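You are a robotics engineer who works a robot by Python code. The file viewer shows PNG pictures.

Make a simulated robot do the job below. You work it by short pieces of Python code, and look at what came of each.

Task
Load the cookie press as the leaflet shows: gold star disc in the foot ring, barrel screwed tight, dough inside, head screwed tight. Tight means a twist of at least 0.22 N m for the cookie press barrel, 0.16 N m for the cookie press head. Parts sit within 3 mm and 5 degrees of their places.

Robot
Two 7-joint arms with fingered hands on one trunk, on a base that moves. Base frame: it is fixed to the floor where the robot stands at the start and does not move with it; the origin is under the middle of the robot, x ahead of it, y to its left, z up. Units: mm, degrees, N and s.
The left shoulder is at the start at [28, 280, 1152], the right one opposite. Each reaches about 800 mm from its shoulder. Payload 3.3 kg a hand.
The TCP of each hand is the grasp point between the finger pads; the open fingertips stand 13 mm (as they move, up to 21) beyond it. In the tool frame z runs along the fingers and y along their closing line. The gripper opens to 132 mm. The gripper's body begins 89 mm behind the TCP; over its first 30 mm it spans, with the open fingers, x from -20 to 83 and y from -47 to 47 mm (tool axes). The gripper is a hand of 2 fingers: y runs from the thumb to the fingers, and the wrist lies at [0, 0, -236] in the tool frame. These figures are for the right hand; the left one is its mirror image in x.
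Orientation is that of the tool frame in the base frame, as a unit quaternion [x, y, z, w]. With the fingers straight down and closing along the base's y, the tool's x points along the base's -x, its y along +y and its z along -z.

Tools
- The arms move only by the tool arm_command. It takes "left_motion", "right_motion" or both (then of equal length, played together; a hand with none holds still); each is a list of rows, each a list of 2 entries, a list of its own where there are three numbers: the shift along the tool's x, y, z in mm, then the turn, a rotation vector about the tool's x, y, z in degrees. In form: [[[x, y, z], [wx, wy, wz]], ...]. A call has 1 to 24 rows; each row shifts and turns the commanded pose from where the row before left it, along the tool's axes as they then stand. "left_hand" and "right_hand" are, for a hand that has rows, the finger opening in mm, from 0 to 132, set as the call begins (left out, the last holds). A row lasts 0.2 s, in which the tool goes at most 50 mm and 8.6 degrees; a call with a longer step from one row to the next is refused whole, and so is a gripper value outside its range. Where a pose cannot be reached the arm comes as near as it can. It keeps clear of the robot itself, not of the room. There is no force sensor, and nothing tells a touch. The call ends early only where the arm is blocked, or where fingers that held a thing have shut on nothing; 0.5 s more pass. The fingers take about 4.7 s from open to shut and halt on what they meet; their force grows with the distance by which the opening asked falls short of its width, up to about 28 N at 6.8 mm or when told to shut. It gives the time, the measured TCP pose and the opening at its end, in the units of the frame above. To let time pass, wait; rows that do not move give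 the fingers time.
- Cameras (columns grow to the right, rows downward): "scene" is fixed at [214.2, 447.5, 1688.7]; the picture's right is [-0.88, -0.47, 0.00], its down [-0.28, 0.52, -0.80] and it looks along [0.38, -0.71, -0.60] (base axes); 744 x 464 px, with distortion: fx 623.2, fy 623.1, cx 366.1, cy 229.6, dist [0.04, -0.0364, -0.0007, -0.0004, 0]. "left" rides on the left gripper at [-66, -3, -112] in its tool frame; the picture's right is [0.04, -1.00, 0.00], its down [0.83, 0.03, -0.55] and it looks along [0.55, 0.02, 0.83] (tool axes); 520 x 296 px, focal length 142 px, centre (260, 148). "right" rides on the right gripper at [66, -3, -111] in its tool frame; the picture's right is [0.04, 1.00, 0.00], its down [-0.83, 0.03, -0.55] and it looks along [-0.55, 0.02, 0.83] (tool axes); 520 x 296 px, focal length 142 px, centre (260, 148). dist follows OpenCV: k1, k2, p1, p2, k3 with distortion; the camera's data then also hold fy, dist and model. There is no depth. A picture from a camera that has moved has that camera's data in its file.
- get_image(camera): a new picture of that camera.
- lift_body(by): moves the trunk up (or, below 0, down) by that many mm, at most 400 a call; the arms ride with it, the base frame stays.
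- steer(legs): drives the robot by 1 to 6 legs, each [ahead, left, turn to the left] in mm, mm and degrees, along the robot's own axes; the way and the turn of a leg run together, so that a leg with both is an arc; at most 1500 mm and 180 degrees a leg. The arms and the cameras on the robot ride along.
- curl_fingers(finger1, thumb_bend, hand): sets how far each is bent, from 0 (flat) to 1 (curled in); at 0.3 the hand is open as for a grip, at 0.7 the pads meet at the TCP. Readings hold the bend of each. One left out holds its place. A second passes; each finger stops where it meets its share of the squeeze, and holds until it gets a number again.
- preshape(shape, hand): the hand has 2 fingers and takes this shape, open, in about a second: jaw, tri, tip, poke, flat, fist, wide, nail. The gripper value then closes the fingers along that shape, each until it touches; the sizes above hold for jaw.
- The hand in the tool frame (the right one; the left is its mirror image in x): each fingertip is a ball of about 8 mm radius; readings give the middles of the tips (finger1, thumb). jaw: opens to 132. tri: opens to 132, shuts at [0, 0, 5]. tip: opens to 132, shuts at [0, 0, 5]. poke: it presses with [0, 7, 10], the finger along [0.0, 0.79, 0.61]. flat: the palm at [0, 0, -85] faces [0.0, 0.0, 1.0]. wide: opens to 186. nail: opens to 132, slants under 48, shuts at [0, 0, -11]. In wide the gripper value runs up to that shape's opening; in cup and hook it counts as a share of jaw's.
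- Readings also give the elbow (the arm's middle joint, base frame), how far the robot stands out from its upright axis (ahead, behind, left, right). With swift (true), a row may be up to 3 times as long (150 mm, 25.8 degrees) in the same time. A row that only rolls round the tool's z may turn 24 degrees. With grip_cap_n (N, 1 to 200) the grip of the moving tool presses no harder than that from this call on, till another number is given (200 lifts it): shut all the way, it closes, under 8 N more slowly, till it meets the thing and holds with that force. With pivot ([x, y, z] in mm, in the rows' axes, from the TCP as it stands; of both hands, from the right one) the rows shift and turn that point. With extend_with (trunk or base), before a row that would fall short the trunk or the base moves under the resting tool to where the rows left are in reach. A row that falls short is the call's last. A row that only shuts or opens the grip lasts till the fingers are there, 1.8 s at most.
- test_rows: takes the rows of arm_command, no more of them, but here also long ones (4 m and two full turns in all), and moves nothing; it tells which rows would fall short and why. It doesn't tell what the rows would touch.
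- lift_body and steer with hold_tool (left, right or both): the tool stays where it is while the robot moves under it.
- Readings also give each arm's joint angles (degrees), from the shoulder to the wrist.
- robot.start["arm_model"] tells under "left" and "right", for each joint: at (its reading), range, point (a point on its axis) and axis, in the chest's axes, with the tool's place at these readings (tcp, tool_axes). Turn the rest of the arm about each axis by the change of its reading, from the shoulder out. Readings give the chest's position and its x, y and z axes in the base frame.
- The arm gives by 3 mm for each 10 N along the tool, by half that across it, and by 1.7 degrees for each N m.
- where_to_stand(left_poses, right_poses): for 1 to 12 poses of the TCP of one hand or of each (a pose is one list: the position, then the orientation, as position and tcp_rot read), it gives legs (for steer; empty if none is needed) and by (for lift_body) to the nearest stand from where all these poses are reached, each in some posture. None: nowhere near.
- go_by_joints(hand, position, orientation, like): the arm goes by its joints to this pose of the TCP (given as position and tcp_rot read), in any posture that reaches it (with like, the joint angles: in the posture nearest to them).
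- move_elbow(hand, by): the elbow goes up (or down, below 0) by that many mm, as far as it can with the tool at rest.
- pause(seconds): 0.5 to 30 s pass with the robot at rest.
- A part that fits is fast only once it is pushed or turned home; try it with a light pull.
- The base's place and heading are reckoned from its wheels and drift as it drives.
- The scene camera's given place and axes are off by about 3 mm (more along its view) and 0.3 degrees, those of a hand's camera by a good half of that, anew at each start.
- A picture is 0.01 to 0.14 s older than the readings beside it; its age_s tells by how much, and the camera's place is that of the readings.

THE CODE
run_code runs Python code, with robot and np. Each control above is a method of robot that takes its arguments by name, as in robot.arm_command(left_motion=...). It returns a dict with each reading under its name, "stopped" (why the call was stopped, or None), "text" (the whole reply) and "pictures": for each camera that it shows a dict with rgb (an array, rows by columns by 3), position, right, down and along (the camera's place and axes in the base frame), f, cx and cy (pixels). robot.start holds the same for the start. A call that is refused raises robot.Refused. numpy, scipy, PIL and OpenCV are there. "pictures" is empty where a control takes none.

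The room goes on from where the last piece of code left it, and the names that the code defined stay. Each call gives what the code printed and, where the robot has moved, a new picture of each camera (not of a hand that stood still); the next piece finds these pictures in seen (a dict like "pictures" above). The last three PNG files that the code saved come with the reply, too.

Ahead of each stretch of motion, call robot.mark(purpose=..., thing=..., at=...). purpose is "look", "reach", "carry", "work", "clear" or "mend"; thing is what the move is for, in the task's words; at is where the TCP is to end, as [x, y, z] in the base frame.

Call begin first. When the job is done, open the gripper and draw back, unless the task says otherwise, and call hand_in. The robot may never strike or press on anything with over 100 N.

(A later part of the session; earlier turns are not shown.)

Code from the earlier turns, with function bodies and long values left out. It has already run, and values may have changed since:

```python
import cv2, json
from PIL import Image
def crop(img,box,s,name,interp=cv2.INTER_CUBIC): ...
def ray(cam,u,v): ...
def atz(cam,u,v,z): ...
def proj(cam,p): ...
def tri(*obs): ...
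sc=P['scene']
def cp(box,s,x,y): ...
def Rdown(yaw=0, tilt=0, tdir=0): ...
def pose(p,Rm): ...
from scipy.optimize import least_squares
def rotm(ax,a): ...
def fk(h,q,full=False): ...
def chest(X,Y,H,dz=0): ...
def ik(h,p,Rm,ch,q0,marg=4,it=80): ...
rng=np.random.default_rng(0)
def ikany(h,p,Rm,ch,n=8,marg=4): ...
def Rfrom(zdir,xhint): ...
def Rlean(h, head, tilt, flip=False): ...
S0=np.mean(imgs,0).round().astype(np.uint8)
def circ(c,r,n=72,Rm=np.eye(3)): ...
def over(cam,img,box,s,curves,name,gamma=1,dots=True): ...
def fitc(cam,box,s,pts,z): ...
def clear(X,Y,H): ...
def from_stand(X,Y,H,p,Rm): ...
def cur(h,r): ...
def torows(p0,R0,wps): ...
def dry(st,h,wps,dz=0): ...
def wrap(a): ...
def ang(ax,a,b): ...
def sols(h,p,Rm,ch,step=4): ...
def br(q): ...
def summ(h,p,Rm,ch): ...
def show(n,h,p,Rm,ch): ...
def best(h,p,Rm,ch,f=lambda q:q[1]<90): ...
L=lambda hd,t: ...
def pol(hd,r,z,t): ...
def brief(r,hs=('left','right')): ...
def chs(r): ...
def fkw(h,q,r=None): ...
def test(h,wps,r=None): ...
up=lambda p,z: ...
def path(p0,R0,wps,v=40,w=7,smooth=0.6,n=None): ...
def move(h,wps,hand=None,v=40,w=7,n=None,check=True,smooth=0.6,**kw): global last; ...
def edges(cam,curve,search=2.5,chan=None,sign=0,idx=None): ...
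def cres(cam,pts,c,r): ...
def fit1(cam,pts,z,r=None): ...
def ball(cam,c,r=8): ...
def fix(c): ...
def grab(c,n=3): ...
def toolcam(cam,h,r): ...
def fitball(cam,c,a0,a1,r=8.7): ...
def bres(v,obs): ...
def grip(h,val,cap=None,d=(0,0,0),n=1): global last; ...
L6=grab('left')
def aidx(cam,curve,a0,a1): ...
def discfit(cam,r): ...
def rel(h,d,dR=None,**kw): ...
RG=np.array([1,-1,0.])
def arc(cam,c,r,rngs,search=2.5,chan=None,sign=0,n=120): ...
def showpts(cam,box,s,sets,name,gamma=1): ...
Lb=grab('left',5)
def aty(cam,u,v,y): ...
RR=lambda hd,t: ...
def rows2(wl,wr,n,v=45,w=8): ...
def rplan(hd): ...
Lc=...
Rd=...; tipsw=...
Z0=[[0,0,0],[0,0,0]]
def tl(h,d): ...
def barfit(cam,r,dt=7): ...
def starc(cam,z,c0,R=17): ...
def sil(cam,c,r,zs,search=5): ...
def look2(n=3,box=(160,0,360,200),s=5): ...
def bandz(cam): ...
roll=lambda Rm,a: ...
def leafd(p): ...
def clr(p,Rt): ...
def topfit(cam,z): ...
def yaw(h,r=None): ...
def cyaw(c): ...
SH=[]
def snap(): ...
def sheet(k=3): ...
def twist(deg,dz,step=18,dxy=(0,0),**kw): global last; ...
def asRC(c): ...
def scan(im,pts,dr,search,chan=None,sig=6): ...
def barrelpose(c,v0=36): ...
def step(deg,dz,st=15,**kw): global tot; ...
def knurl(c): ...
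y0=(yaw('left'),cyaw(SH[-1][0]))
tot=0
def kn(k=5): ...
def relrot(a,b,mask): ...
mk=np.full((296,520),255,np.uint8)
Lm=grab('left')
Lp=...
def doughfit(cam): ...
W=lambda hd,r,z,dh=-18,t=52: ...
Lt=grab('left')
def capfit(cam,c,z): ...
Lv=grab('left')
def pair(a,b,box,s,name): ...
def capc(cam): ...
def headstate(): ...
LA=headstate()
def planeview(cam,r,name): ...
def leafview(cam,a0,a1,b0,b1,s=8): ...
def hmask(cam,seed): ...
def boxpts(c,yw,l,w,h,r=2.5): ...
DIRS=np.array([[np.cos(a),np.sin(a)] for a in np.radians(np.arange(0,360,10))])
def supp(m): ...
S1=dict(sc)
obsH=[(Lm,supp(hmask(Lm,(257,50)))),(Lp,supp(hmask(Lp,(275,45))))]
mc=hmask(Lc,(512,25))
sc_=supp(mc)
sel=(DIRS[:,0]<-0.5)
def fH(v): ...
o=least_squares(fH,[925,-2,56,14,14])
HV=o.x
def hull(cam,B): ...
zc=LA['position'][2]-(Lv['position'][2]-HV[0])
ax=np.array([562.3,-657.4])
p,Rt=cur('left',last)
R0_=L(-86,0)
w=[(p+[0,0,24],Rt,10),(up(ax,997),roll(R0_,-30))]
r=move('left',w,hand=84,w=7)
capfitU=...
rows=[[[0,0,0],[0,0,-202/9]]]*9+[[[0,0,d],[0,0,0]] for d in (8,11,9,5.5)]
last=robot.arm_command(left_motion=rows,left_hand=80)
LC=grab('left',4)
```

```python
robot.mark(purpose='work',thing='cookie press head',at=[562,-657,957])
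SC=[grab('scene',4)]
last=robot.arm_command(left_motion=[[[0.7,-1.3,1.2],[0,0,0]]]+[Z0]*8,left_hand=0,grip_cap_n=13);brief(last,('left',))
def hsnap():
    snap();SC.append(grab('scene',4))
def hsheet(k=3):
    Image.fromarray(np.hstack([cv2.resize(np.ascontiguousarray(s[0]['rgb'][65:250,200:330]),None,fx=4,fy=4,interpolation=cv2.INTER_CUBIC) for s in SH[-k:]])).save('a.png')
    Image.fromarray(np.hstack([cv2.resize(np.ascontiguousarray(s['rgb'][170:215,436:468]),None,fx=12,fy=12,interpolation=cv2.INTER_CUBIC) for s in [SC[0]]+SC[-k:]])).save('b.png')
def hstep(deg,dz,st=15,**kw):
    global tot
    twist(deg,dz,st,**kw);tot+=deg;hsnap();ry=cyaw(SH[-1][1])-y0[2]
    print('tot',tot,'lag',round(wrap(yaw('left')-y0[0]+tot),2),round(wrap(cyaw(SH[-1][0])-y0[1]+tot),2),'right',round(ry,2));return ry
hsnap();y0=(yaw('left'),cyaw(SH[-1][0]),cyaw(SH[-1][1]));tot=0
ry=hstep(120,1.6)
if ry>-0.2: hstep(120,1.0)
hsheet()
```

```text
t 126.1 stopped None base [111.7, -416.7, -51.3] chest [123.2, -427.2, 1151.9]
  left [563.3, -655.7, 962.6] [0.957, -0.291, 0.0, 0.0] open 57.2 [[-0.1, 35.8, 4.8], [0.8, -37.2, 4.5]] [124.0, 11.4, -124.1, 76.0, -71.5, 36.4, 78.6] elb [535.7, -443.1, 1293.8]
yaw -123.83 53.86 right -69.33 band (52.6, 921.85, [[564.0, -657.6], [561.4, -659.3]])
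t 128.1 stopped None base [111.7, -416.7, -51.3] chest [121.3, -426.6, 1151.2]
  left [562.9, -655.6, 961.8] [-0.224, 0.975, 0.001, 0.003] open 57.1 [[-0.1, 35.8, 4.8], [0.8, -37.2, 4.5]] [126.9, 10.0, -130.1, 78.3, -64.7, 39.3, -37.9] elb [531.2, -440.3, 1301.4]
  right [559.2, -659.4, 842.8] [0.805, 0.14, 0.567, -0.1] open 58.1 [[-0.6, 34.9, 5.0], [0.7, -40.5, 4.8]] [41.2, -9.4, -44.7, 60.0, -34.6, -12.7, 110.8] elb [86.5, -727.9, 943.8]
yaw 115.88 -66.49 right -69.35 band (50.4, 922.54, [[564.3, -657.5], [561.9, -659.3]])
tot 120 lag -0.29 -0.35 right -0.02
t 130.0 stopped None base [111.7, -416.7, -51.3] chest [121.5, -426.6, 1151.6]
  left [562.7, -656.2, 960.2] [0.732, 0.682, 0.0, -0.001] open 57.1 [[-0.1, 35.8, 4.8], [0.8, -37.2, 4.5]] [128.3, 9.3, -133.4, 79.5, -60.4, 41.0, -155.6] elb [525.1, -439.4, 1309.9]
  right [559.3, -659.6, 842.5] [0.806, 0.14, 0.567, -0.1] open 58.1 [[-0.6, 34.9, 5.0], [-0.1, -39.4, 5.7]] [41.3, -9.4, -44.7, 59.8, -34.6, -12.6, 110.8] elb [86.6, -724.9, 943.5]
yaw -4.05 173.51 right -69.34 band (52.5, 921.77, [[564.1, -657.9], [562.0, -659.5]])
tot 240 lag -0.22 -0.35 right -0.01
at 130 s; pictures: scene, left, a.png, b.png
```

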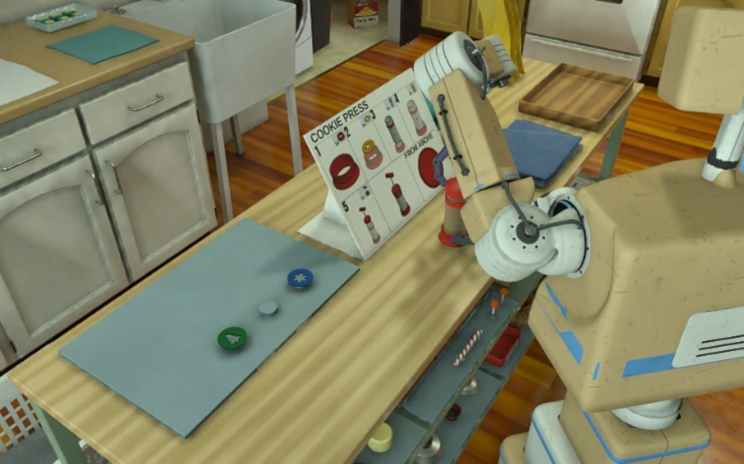

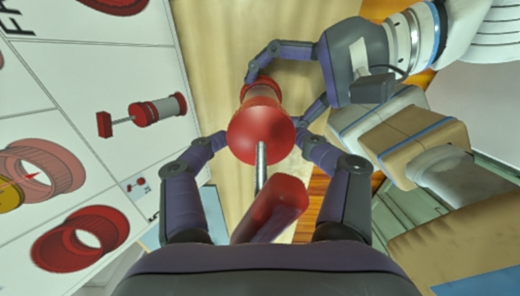

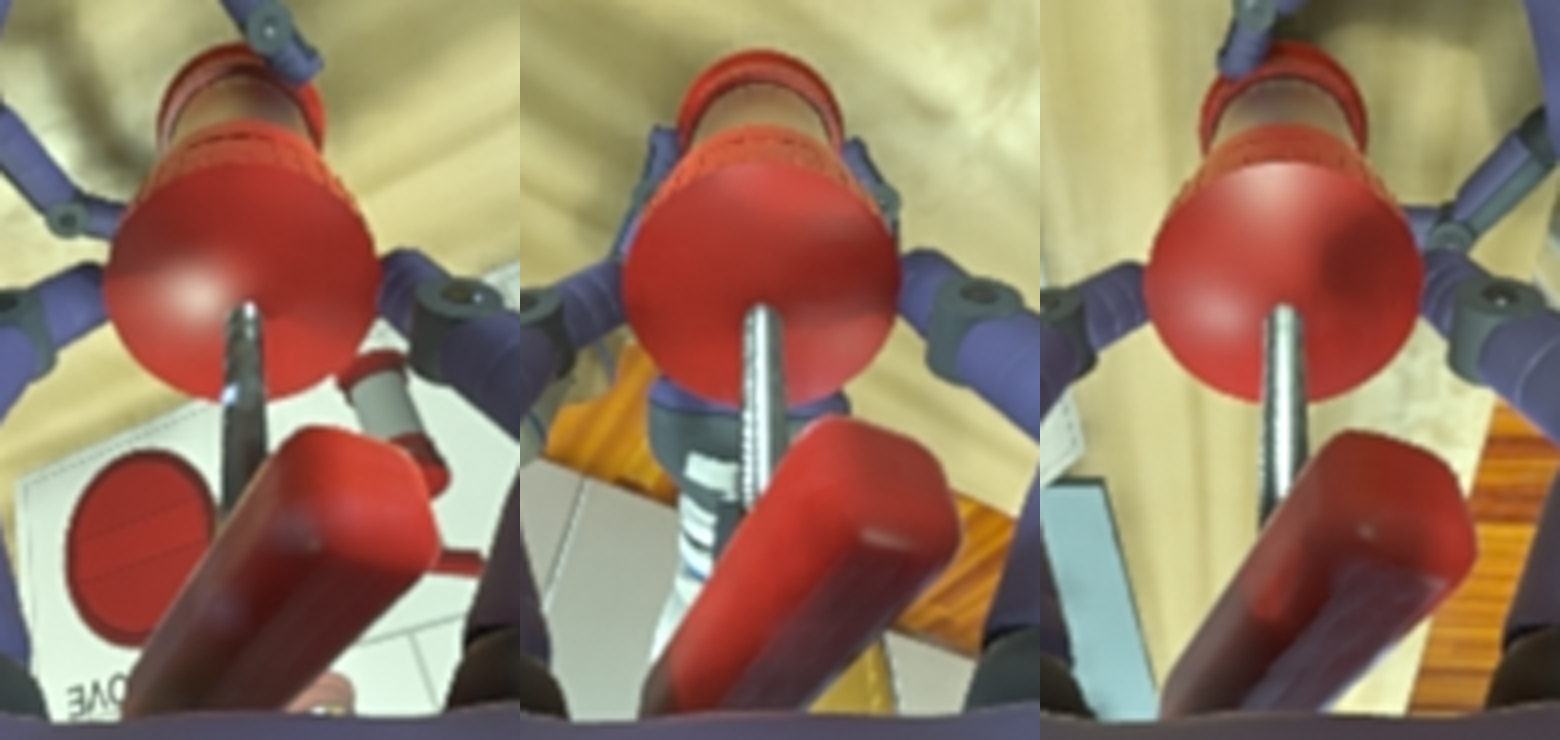

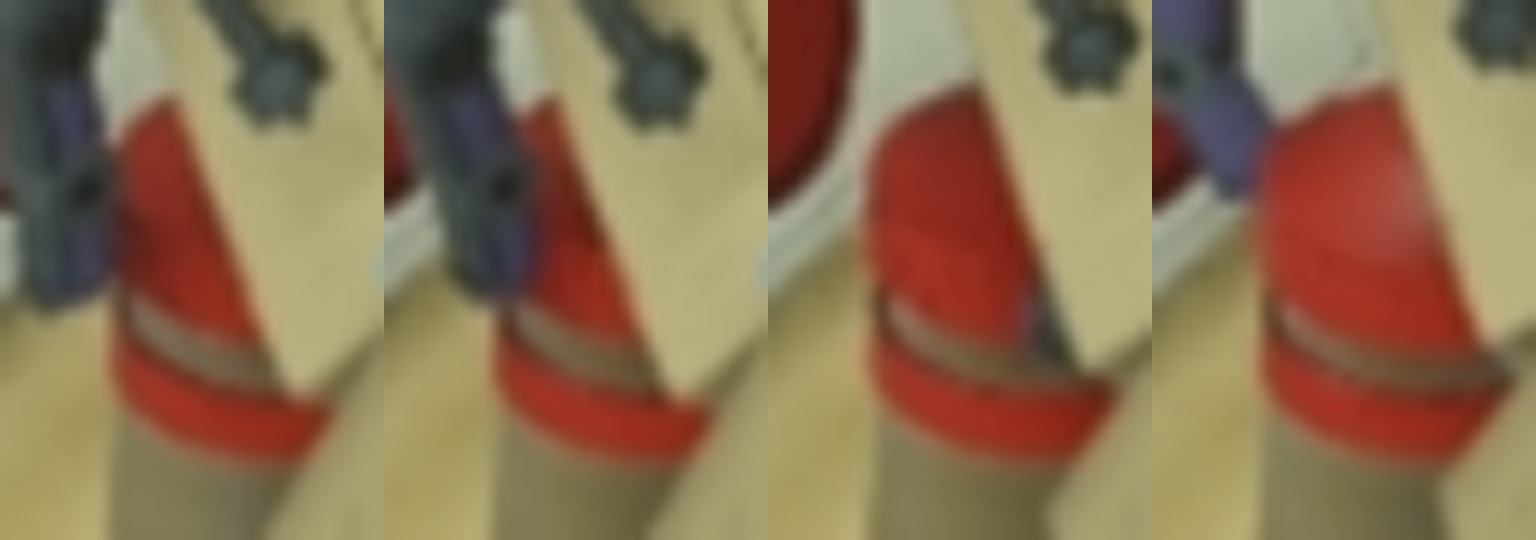

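```python
def gap(s,cols=(451,452,453,454)):
    im=s['rgb'].astype(float);out=[]
    for u in cols:
        a=scan(im,[(u,197.5)],(0,1),3,-RG,4)[0,1];b=scan(im,[(u,207)],(0,1),3,-RG,4)[0,1];out.append(b-a)
    return round(float(np.mean(out)),2)
pxmm=(proj(sc,[577,-646,921])-proj(sc,[577,-646,931]))[0,1]/10;print(pxmm,[round(gap(s)/pxmm,1) for s in SC])
def rewind(deg):
    global last
    n=int(np.ceil(deg/24))
    rows=[Z0]*3+[[[0,0,-d],[0,0,0]] for d in (8,14,9)]+[[[0,0,0],[0,0,-deg/n]]]*n+[[[0,0,d],[0,0,0]] for d in (10,14,6.5)]
    t=robot.test_rows(left_motion=rows)['text'].split('\n')[0];print(len(rows),t);assert 'every' in t
    last=robot.arm_command(left_motion=rows,left_hand=80);brief(last,('left',))
rewind(318)
LD=grab('left',4);print(yaw('left'),toolcam(LD,'left',last)['position']);SC.append(grab('scene',4));print(gap(SC[-1])/pxmm)
for z in (958,961):print(capfitU(LD,z))
_=over(LD,LD['rgb'],(170,60,350,260),5,[circ(up(ax,960),31.4),np.linspace(*tipsw('left'),31)],'a.png')
```

```text
0.37955448640390727 [np.float64(25.6), np.float64(25.8), np.float64(24.8), np.float64(24.0)]
23 every row is in reach
t 135.8 stopped None base [111.7, -416.7, -51.3] chest [122.3, -426.9, 1153.4]
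  left [564.7, -657.1, 961.2] [0.926, 0.377, 0.002, 0.001] open 80.4 [[0.3, 48.2, 4.6], [-0.5, -48.7, 5.3]] [122.7, 12.1, -121.5, 75.5, -74.2, 34.2, 155.4] elb [538.3, -441.6, 1288.5]
-45.7 [ -64.35978992   -4.07433699 -111.40474505]
24.10721076357644
(array([ 562.91, -653.9 ,   32.03]), 0.18, 44)
(array([ 561.72, -655.02,   31.19]), 0.17, 44)
at 136 s; pictures: scene, left, a.png
```

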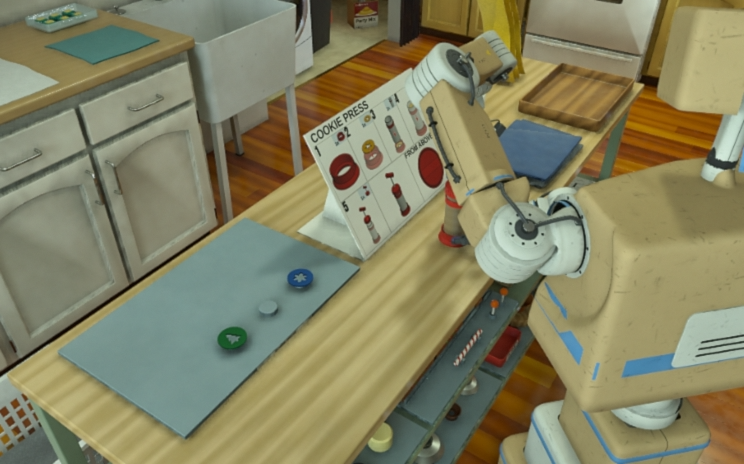

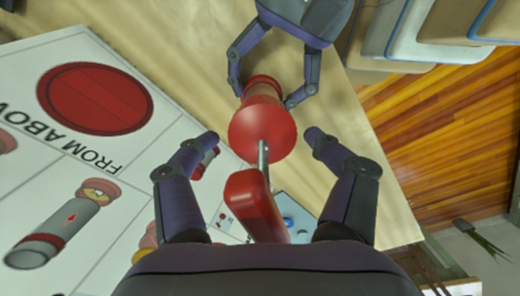

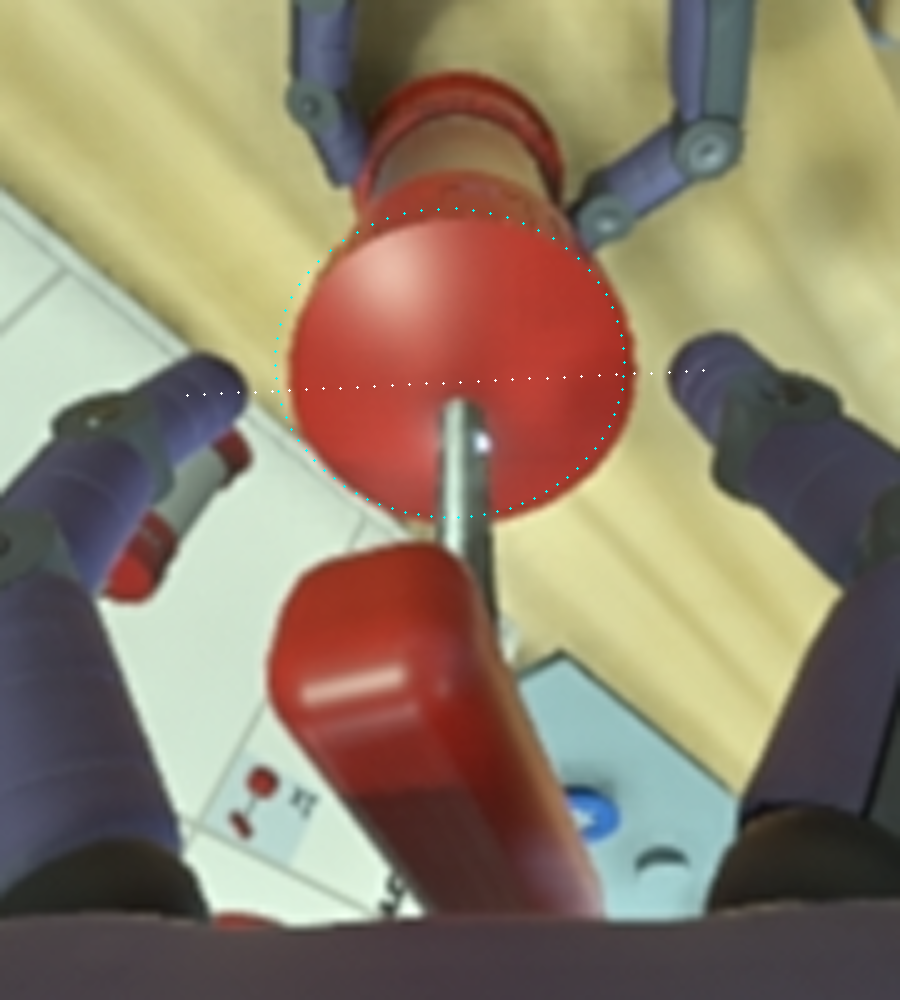

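```python
last=robot.arm_command(left_motion=[[[-1.6,-1.5,0],[0,0,0]]]+[Z0]*7,left_hand=0,grip_cap_n=13);brief(last,('left',))
hsnap();y0=(yaw('left'),cyaw(SH[-1][0]),cyaw(SH[-1][1]));tot=0
for d in (120,100,100):
    ry=hstep(d,d/120,17);print('gap',round(gap(SC[-1])/pxmm,1))
    if ry<-0.2:break
hsheet()
```

```text
t 137.6 stopped None base [111.7, -416.7, -51.3] chest [122.3, -427.0, 1153.4]
  left [561.4, -657.9, 960.1] [0.926, 0.377, 0.002, 0.001] open 56.3 [[-0.2, 35.8, 4.8], [0.4, -37.3, 4.0]] [122.7, 12.0, -121.1, 75.9, -74.3, 34.1, 155.9] elb [540.7, -444.9, 1288.7]
yaw -45.7 131.87 right -69.29 band (53.4, 921.59, [[563.8, -657.7], [561.1, -659.3]])
t 139.6 stopped None base [111.7, -416.7, -51.3] chest [122.1, -427.1, 1153.0]
  left [561.2, -656.0, 960.1] [0.789, -0.615, 0.003, -0.001] open 56.3 [[-0.2, 35.8, 4.8], [0.4, -37.3, 4.0]] [126.5, 10.6, -128.7, 79.1, -65.6, 38.2, 40.5] elb [532.1, -440.1, 1301.3]
  right [558.9, -659.5, 842.5] [0.805, 0.141, 0.567, -0.1] open 58.1 [[-0.6, 34.9, 5.0], [-0.2, -40.1, 5.4]] [41.1, -9.2, -44.7, 60.4, -34.7, -12.9, 110.9] elb [84.1, -723.0, 943.7]
yaw -165.87 11.68 right -69.32 band (53.4, 921.54, [[563.5, -657.6], [561.0, -659.3]])
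tot 120 lag -0.17 -0.19 right -0.03
gap 23.3
t 141.3 stopped None base [111.7, -416.7, -51.3] chest [122.9, -427.8, 1152.3]
  left [561.5, -656.5, 958.5] [-0.034, 0.999, 0.0, 0.001] open 56.3 [[-0.2, 35.8, 4.8], [0.4, -37.3, 4.0]] [125.9, 10.8, -128.2, 78.8, -66.1, 37.9, -60.0] elb [530.9, -438.2, 1300.5]
  right [558.9, -659.4, 842.5] [0.805, 0.141, 0.567, -0.099] open 58.4 [[-0.6, 34.9, 5.0], [-0.2, -40.1, 5.4]] [41.1, -9.3, -44.8, 60.2, -34.6, -12.7, 110.7] elb [83.8, -725.3, 943.7]
yaw 93.9 -88.41 right -69.31 band (53.4, 921.7, [[563.2, -657.5], [560.2, -659.3]])
tot 220 lag -0.4 -0.28 right -0.02
gap 33.1
t 142.9 stopped None base [111.7, -416.7, -51.3] chest [122.8, -427.8, 1152.1]
  left [561.1, -656.1, 958.1] [0.744, 0.668, 0.002, 0.001] open 56.3 [[-0.2, 35.8, 4.8], [0.4, -37.3, 4.0]] [129.1, 8.8, -135.1, 81.1, -57.7, 41.2, -155.5] elb [520.3, -438.9, 1309.8]
  right [558.8, -659.3, 842.5] [0.806, 0.141, 0.567, -0.1] open 58.0 [[-0.6, 34.9, 5.0], [-0.2, -40.1, 5.4]] [41.1, -9.3, -44.7, 60.2, -34.6, -12.7, 110.8] elb [83.8, -725.3, 943.7]
yaw -6.16 171.4 right -69.32 band (53.4, 921.89, [[563.2, -657.3], [560.1, -659.3]])
tot 320 lag -0.46 -0.47 right -0.03
gap 21.7
at 143 s; pictures: scene, left, a.png, b.png
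```

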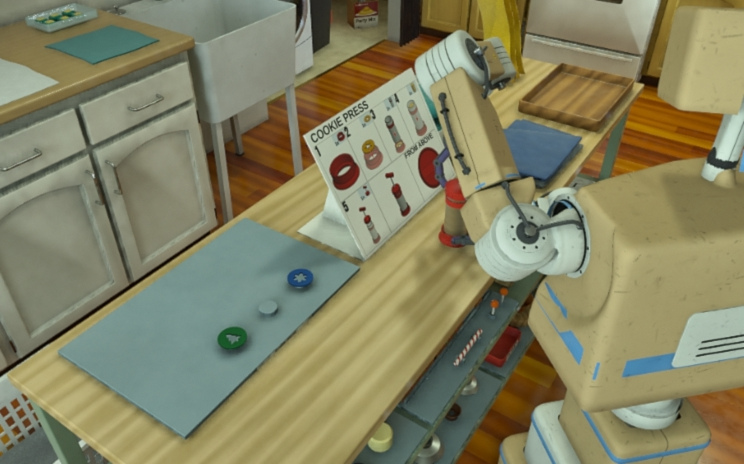

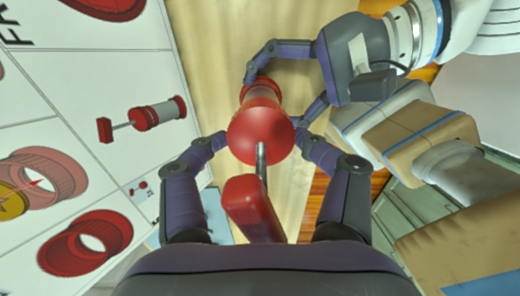

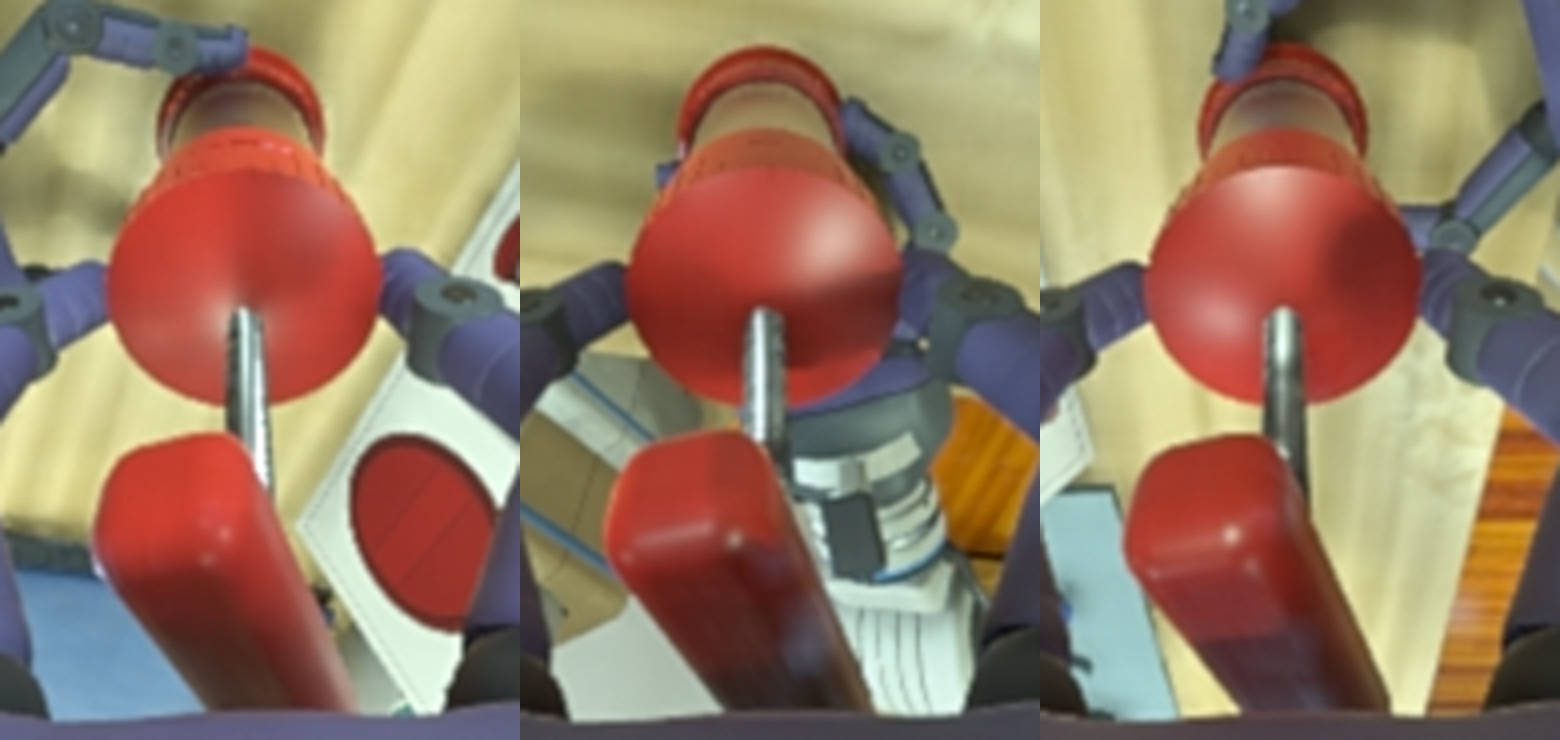

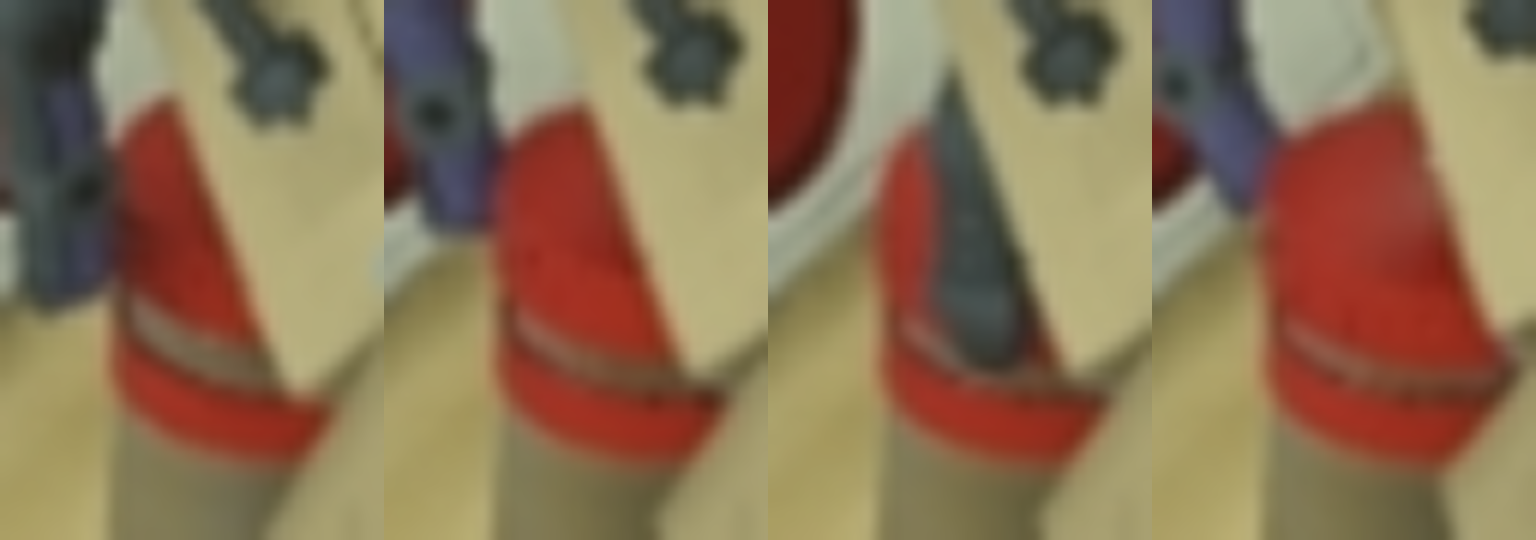

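```python
rewind(222)
LE=grab('left',3);p,Rt=cur('left',last);tc=toolcam(LE,'left',last)['position']
zs=np.array([954,960.]);fs=np.array([capfitU(LE,z)[0] for z in zs]);k=(fs[0,2]-31.4)/(fs[0,2]-fs[1,2]);c=np.r_[fs[0,:2]+k*(fs[1,:2]-fs[0,:2]),954+6*k]
d=Rt.T@(c-p)+(np.array([-66,-2.4,-112.7])-tc);print('cap edge in tool',d.round(1))
assert np.abs(d).max()<4
last=robot.arm_command(left_motion=[[[float(0.8*d[0]),float(0.8*(d[1]+0.6)),float(0.8*(d[2]+0.6))],[0,0,0]]]+[Z0]*7,left_hand=0,grip_cap_n=13);brief(last,('left',))
hsnap();y0=(yaw('left'),cyaw(SH[-1][0]),cyaw(SH[-1][1]));tot=0
for d in (90,50,25,20,15):
    ry=hstep(d,d/130,15 if d>30 else 8);print('gap',round(gap(SC[-1])/pxmm,1))
    if ry<-0.2:break
hsheet()
```

```text
19 every row is in reach
t 147.8 stopped None base [111.7, -416.7, -51.3] chest [122.6, -428.5, 1152.5]
  left [560.7, -656.2, 958.0] [0.892, -0.452, 0.0, -0.002] open 80.0 [[0.2, 47.8, 4.9], [-0.7, -48.5, 5.0]] [123.5, 11.7, -123.4, 76.8, -71.9, 35.4, 59.1] elb [539.4, -443.9, 1292.8]
cap edge in tool [ 0.6 -0.5 -0.3]
t 150.6 stopped None base [111.7, -416.7, -51.3] chest [122.5, -428.5, 1152.5]
  left [562.4, -656.3, 959.0] [0.892, -0.452, 0.0, -0.002] open 56.2 [[-0.1, 35.7, 4.8], [0.1, -37.3, 4.9]] [123.4, 11.5, -123.5, 76.4, -71.8, 35.4, 59.0] elb [537.6, -442.3, 1289.3]
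yaw -143.75 33.8 right -69.32 band (53.3, 921.69, [[563.4, -657.6], [561.0, -659.4]])
t 152.2 stopped None base [111.7, -416.7, -51.3] chest [122.5, -428.3, 1152.5]
  left [561.5, -656.3, 956.9] [-0.309, 0.951, 0.0, 0.001] open 56.2 [[-0.1, 35.7, 4.8], [0.1, -37.3, 4.9]] [126.0, 10.5, -128.8, 78.6, -65.4, 38.1, -27.7] elb [532.7, -439.2, 1297.7]
  right [559.1, -659.7, 842.5] [0.806, 0.141, 0.567, -0.1] open 58.0 [[-0.6, 34.9, 5.0], [-0.2, -40.1, 5.4]] [41.1, -9.2, -44.7, 60.2, -34.6, -12.8, 110.9] elb [83.8, -725.3, 943.7]
yaw 126.0 -56.38 right -69.36 band (53.5, 921.52, [[563.3, -657.8], [561.0, -659.5]])
tot 90 lag -0.25 -0.18 right -0.04
gap 21.3
t 153.4 stopped None base [111.7, -416.7, -51.3] chest [122.7, -428.6, 1152.5]
  left [561.0, -655.8, 956.9] [0.122, 0.993, 0.0, 0.0] open 56.2 [[-0.1, 35.7, 4.8], [0.1, -37.3, 4.9]] [125.7, 10.9, -127.9, 78.7, -66.4, 37.6, -78.1] elb [533.9, -439.8, 1294.9]
  right [559.0, -659.4, 842.5] [0.806, 0.14, 0.567, -0.1] open 58.5 [[-0.6, 34.9, 5.0], [-0.2, -40.1, 5.4]] [41.0, -9.2, -44.7, 60.5, -34.5, -12.9, 110.9] elb [84.2, -725.8, 942.6]
yaw 75.99 -106.31 right -69.4 band (53.5, 920.83, [[562.6, -657.6], [559.2, -659.7]])
tot 140 lag -0.26 -0.11 right -0.08
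gap 26.0
t 154.5 stopped None base [111.7, -416.7, -51.3] chest [122.5, -428.0, 1152.6]
  left [561.2, -655.9, 956.8] [0.33, 0.944, 0.001, 0.002] open 56.7 [[0.2, 36.7, 4.9], [0.1, -37.3, 4.9]] [126.5, 10.3, -130.0, 79.2, -64.0, 38.6, -101.4] elb [530.1, -440.0, 1300.1]
  right [559.7, -660.5, 842.5] [0.806, 0.138, 0.568, -0.099] open 58.6 [[0.0, 34.3, 3.6], [-0.2, -40.1, 5.4]] [40.7, -9.3, -44.8, 60.7, -33.9, -13.2, 110.8] elb [83.6, -721.9, 943.6]
yaw 51.46 -130.99 right -69.91 band (53.4, 921.85, [[562.5, -657.9], [559.8, -659.7]])
tot 165 lag 0.21 0.21 right -0.59
gap 21.1
at 154 s; pictures: scene, left, a.png, b.png
```

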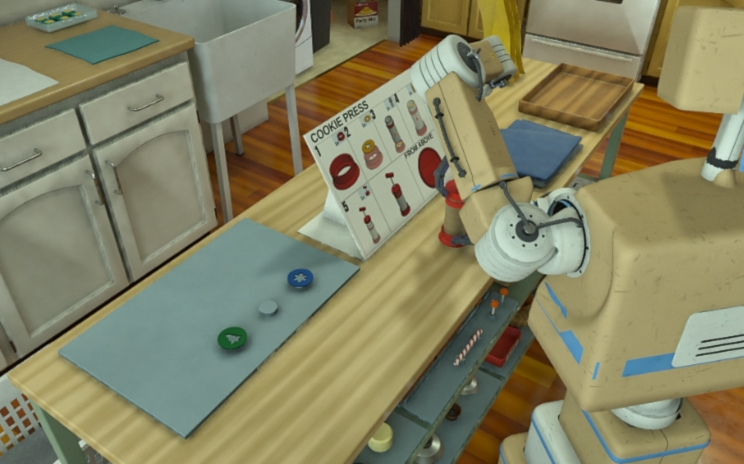

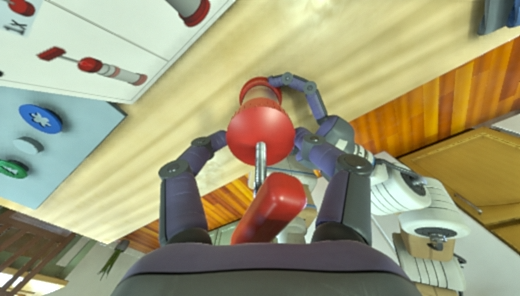

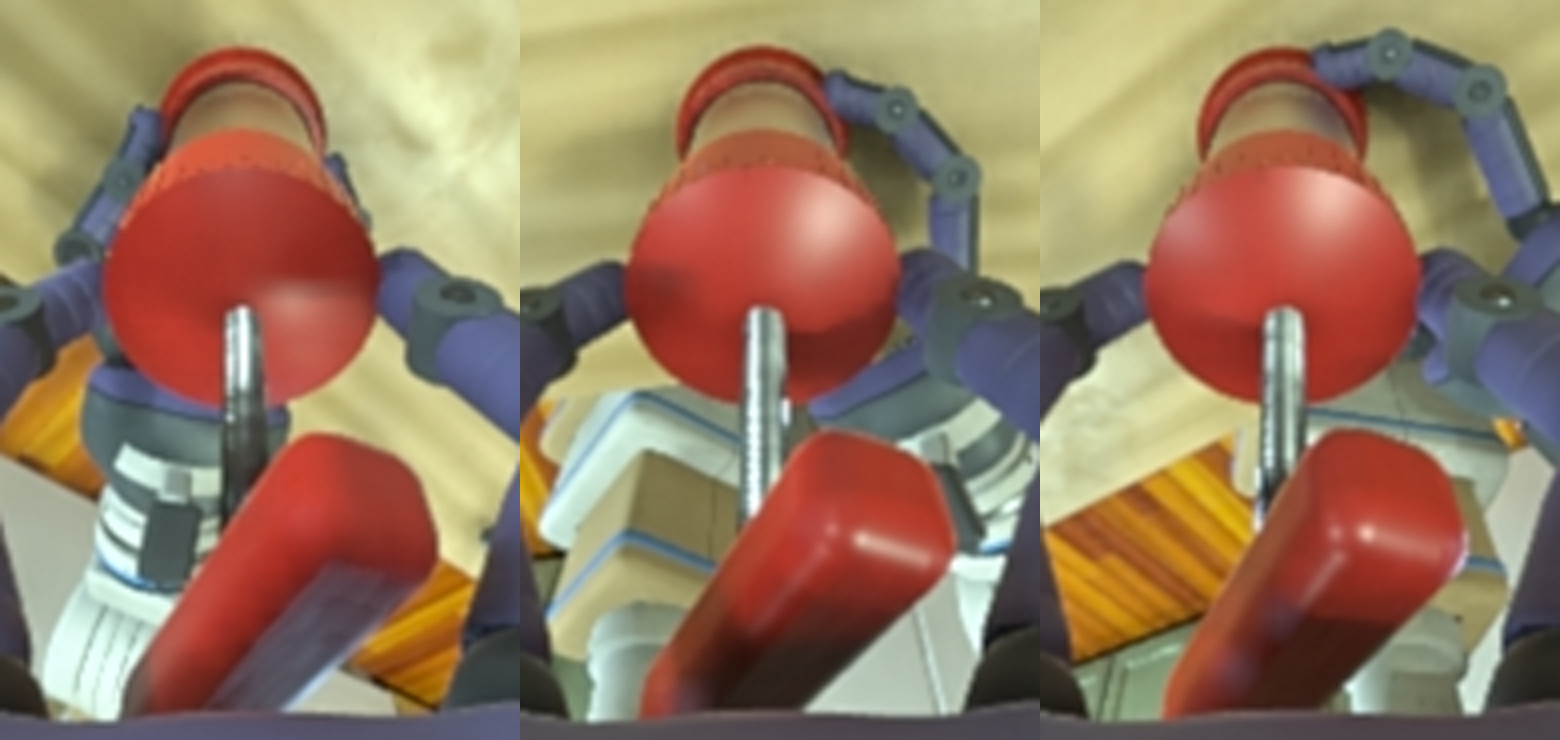

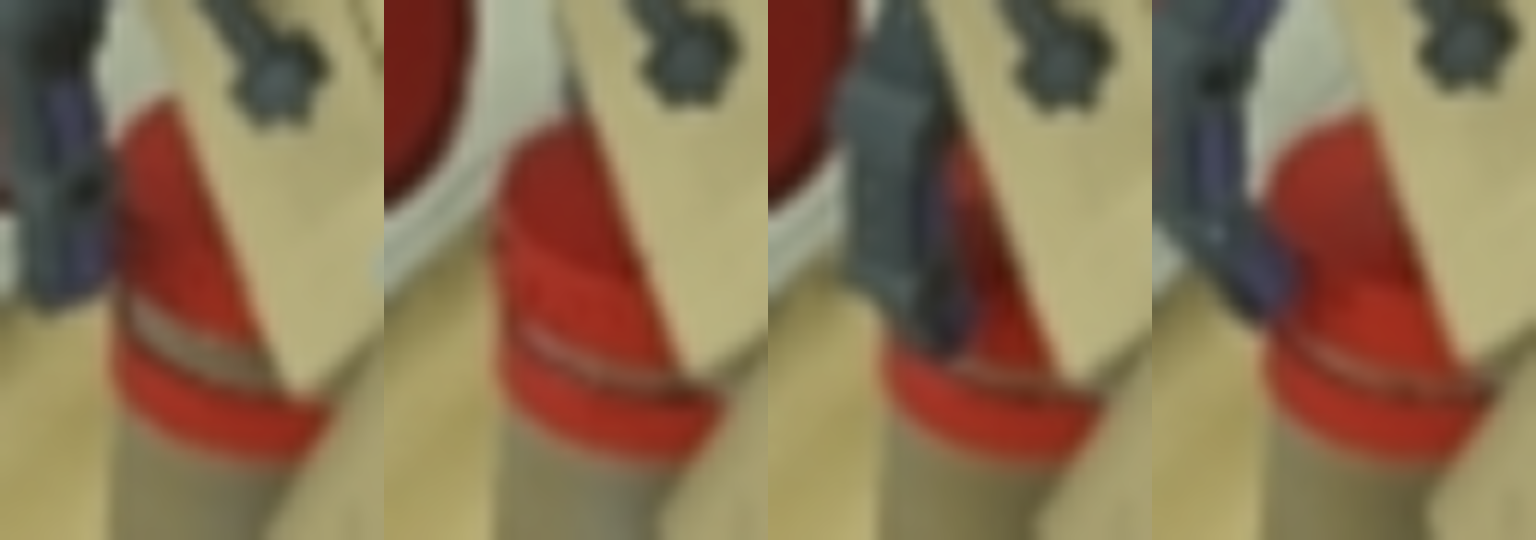

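```python
ry=hstep(10,0,2.5)
robot.mark(purpose='clear',thing='cookie press head',at=last['left_position'])
grip('left',84);hsnap();hsheet();kn(4)
print('left',relrot(SH[-2][0],SH[-1][0],mk));print('right',relrot(SH[-2][1],SH[-1][1],mk))
```

```text
t 155.6 stopped None base [111.7, -416.7, -51.3] chest [122.3, -427.9, 1152.2]
  left [561.1, -656.4, 957.0] [0.41, 0.912, 0.003, 0.002] open 56.1 [[0.7, 35.6, 4.5], [0.1, -37.3, 4.9]] [126.5, 10.0, -130.0, 78.9, -64.2, 38.8, -111.4] elb [530.4, -442.6, 1298.5]
  right [559.5, -660.3, 842.7] [0.806, 0.136, 0.568, -0.096] open 59.4 [[0.0, 34.3, 3.6], [-1.0, -41.1, 5.5]] [40.5, -9.2, -44.8, 61.0, -33.7, -13.5, 110.8] elb [87.4, -723.2, 942.3]
yaw 41.59 -140.73 right -70.02 band (53.5, 921.62, [[562.0, -655.8], [558.1, -658.3]])
tot 175 lag 0.34 0.47 right -0.7
t 156.8 stopped None base [111.7, -416.7, -51.3] chest [122.4, -427.8, 1152.2]
  left [561.0, -656.7, 956.9] [0.416, 0.91, 0.002, 0.003] open 82.6 [[0.2, 49.6, 6.0], [-0.5, -51.6, 4.8]] [126.5, 10.0, -130.1, 79.1, -64.1, 38.8, -112.0] elb [530.4, -442.6, 1298.5]
yaw 40.87 -141.45 right -69.3 band (53.4, 921.94, [[563.3, -657.8], [560.1, -660.0]])
left (array([ 0.05,  0.04, -0.82, -0.84, -0.23, -0.3 ]), 134, 0.18)
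right (array([ 0.13,  0.16,  0.7 ,  0.68, -0.75,  0.24]), 105, 0.29)
at 157 s; pictures: scene, left, a.png, b.png, c.png
```

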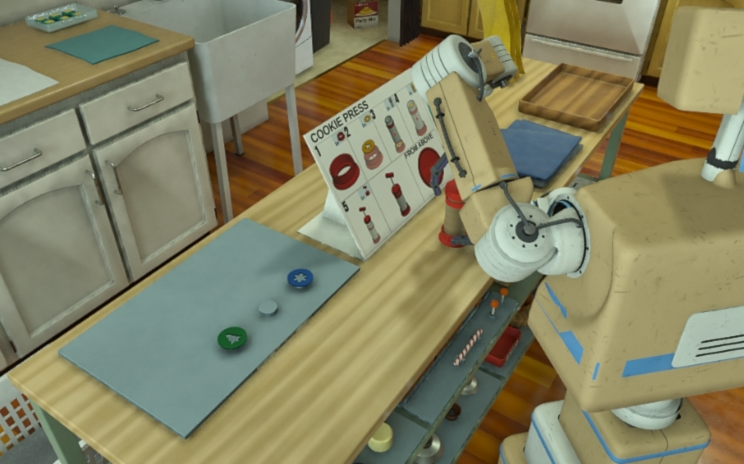

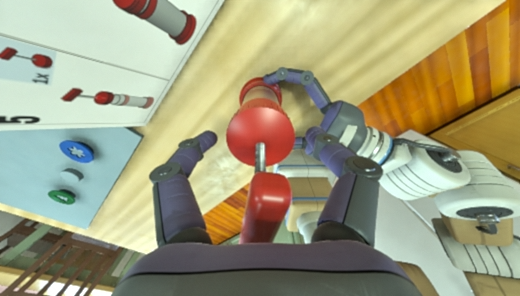

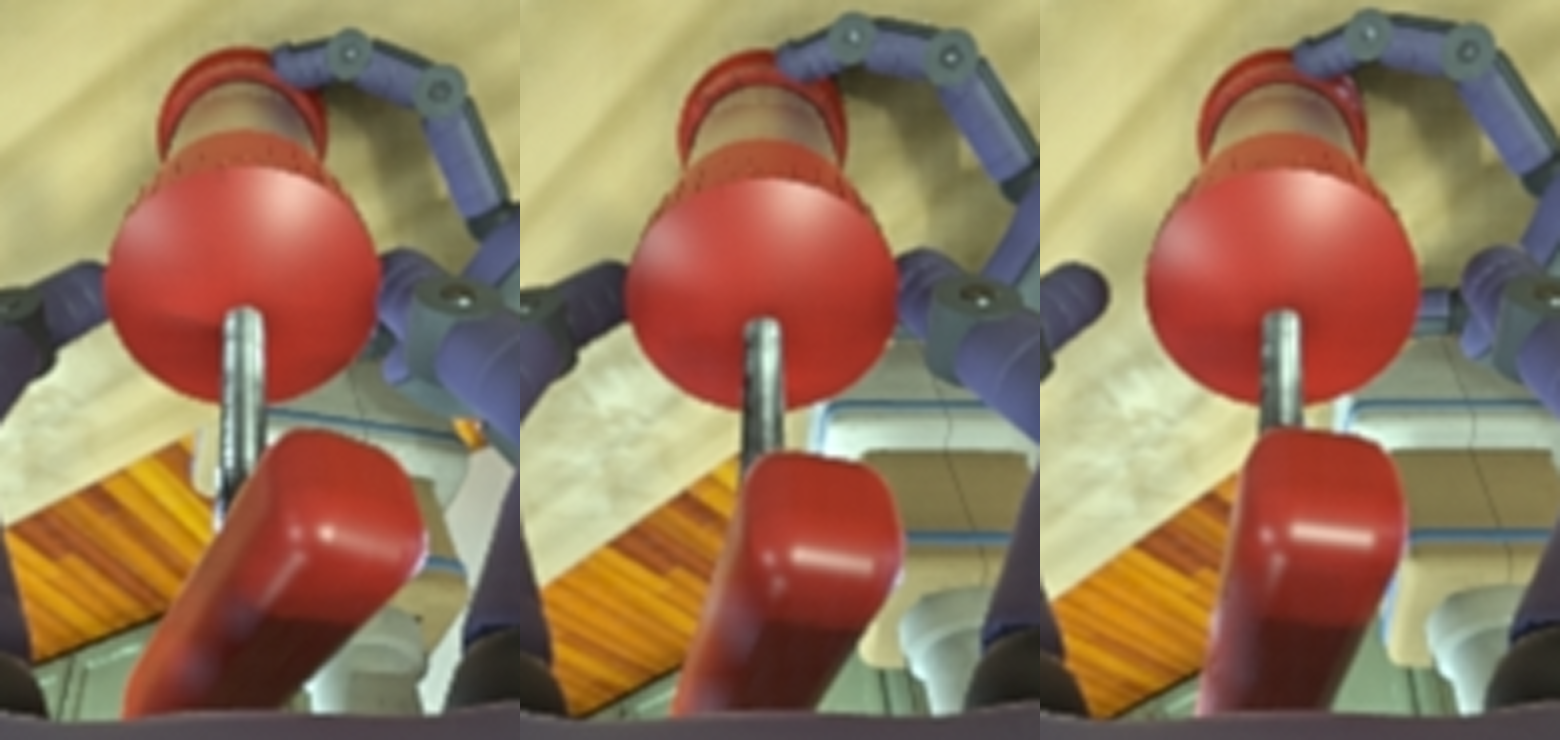

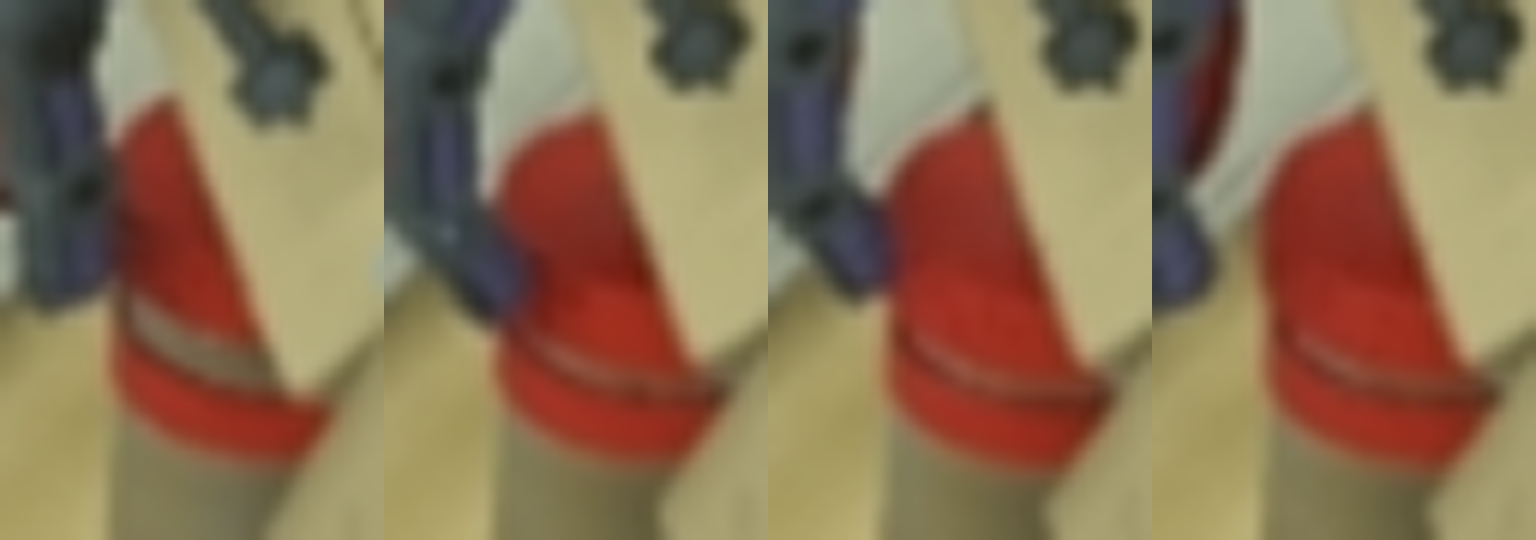

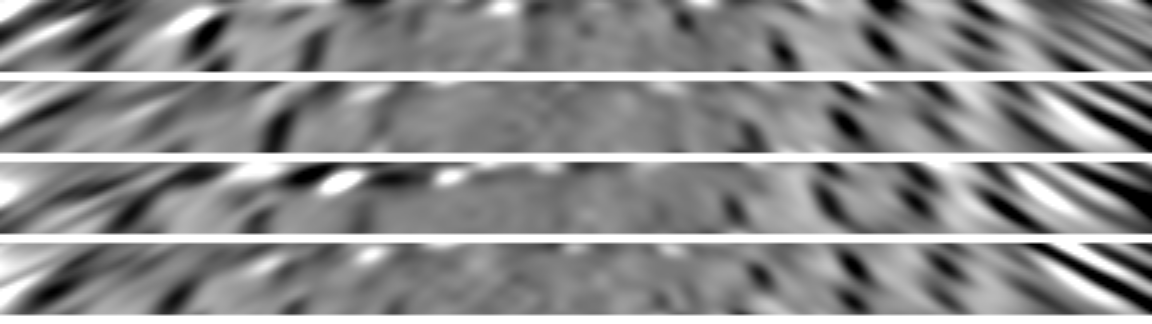

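```python
p,Rt=cur('left',last);pr,Rr_=cur('right',last)
wl=[(up(p,1078),Rt,25),(np.array([590,-550,1075.]),L(-70,25))]
a=torows(p,Rt,path(p,Rt,wl,30,7,0.5,13))
wr=[(pr-Rr_[:,2]*70,Rr_,20),(pr-Rr_[:,2]*130+[0,0,35],Rr_)]
b=[Z0]*7+torows(pr,Rr_,path(pr,Rr_,wr,30,7,0.5,6))
t=robot.test_rows(left_motion=a,right_motion=b)['text'];print(t)
if 'every row' in t:
    robot.mark(purpose='clear',thing='cookie press',at=[590,-550,1075])
    last=robot.arm_command(left_motion=a,right_motion=b,left_hand=100,right_hand=100);brief(last)
    LF=grab('left',4);RF=grab('right',4);SF=grab('scene',4)
    crop(RF['rgb'],(190,0,330,150),7,'a.png');crop(LF['rgb'],(180,0,360,150),6,'b.png')
    Image.fromarray(np.vstack([cv2.resize(np.ascontiguousarray(s[50:450,40:600]),None,fx=1.6,fy=1.6) for s in (S0,SF['rgb'])])).save('c.png')
```

```text
every row is in reach
left fingertips at the last pose, as now bent (base frame): [[638.0, -535.0, 1069.0], [544.0, -569.0, 1071.0]]
right fingertips at the last pose, as now bent (base frame): [[460.0, -732.0, 920.0], [435.0, -661.0, 920.0]]
t 160.0 stopped None base [111.7, -416.7, -51.3] chest [122.4, -427.3, 1151.3]
  left [589.4, -550.8, 1075.9] [0.56, 0.8, -0.124, 0.176] open 98.8 [[-0.3, 57.8, 6.0], [0.2, -58.5, 4.9]] [153.1, 49.2, -119.5, 122.2, -69.5, 22.1, -125.3] elb [579.5, -224.3, 1326.9]
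  right [443.2, -703.7, 919.8] [0.806, 0.143, 0.565, -0.1] open 100.3 [[-0.7, 58.6, 4.9], [-0.2, -57.9, 5.7]] [35.4, 9.3, -33.1, 100.5, -56.0, -23.5, 135.1] elb [0.9, -773.8, 925.4]
at 160 s; pictures: scene, right, left, a.png, b.png, c.png
```

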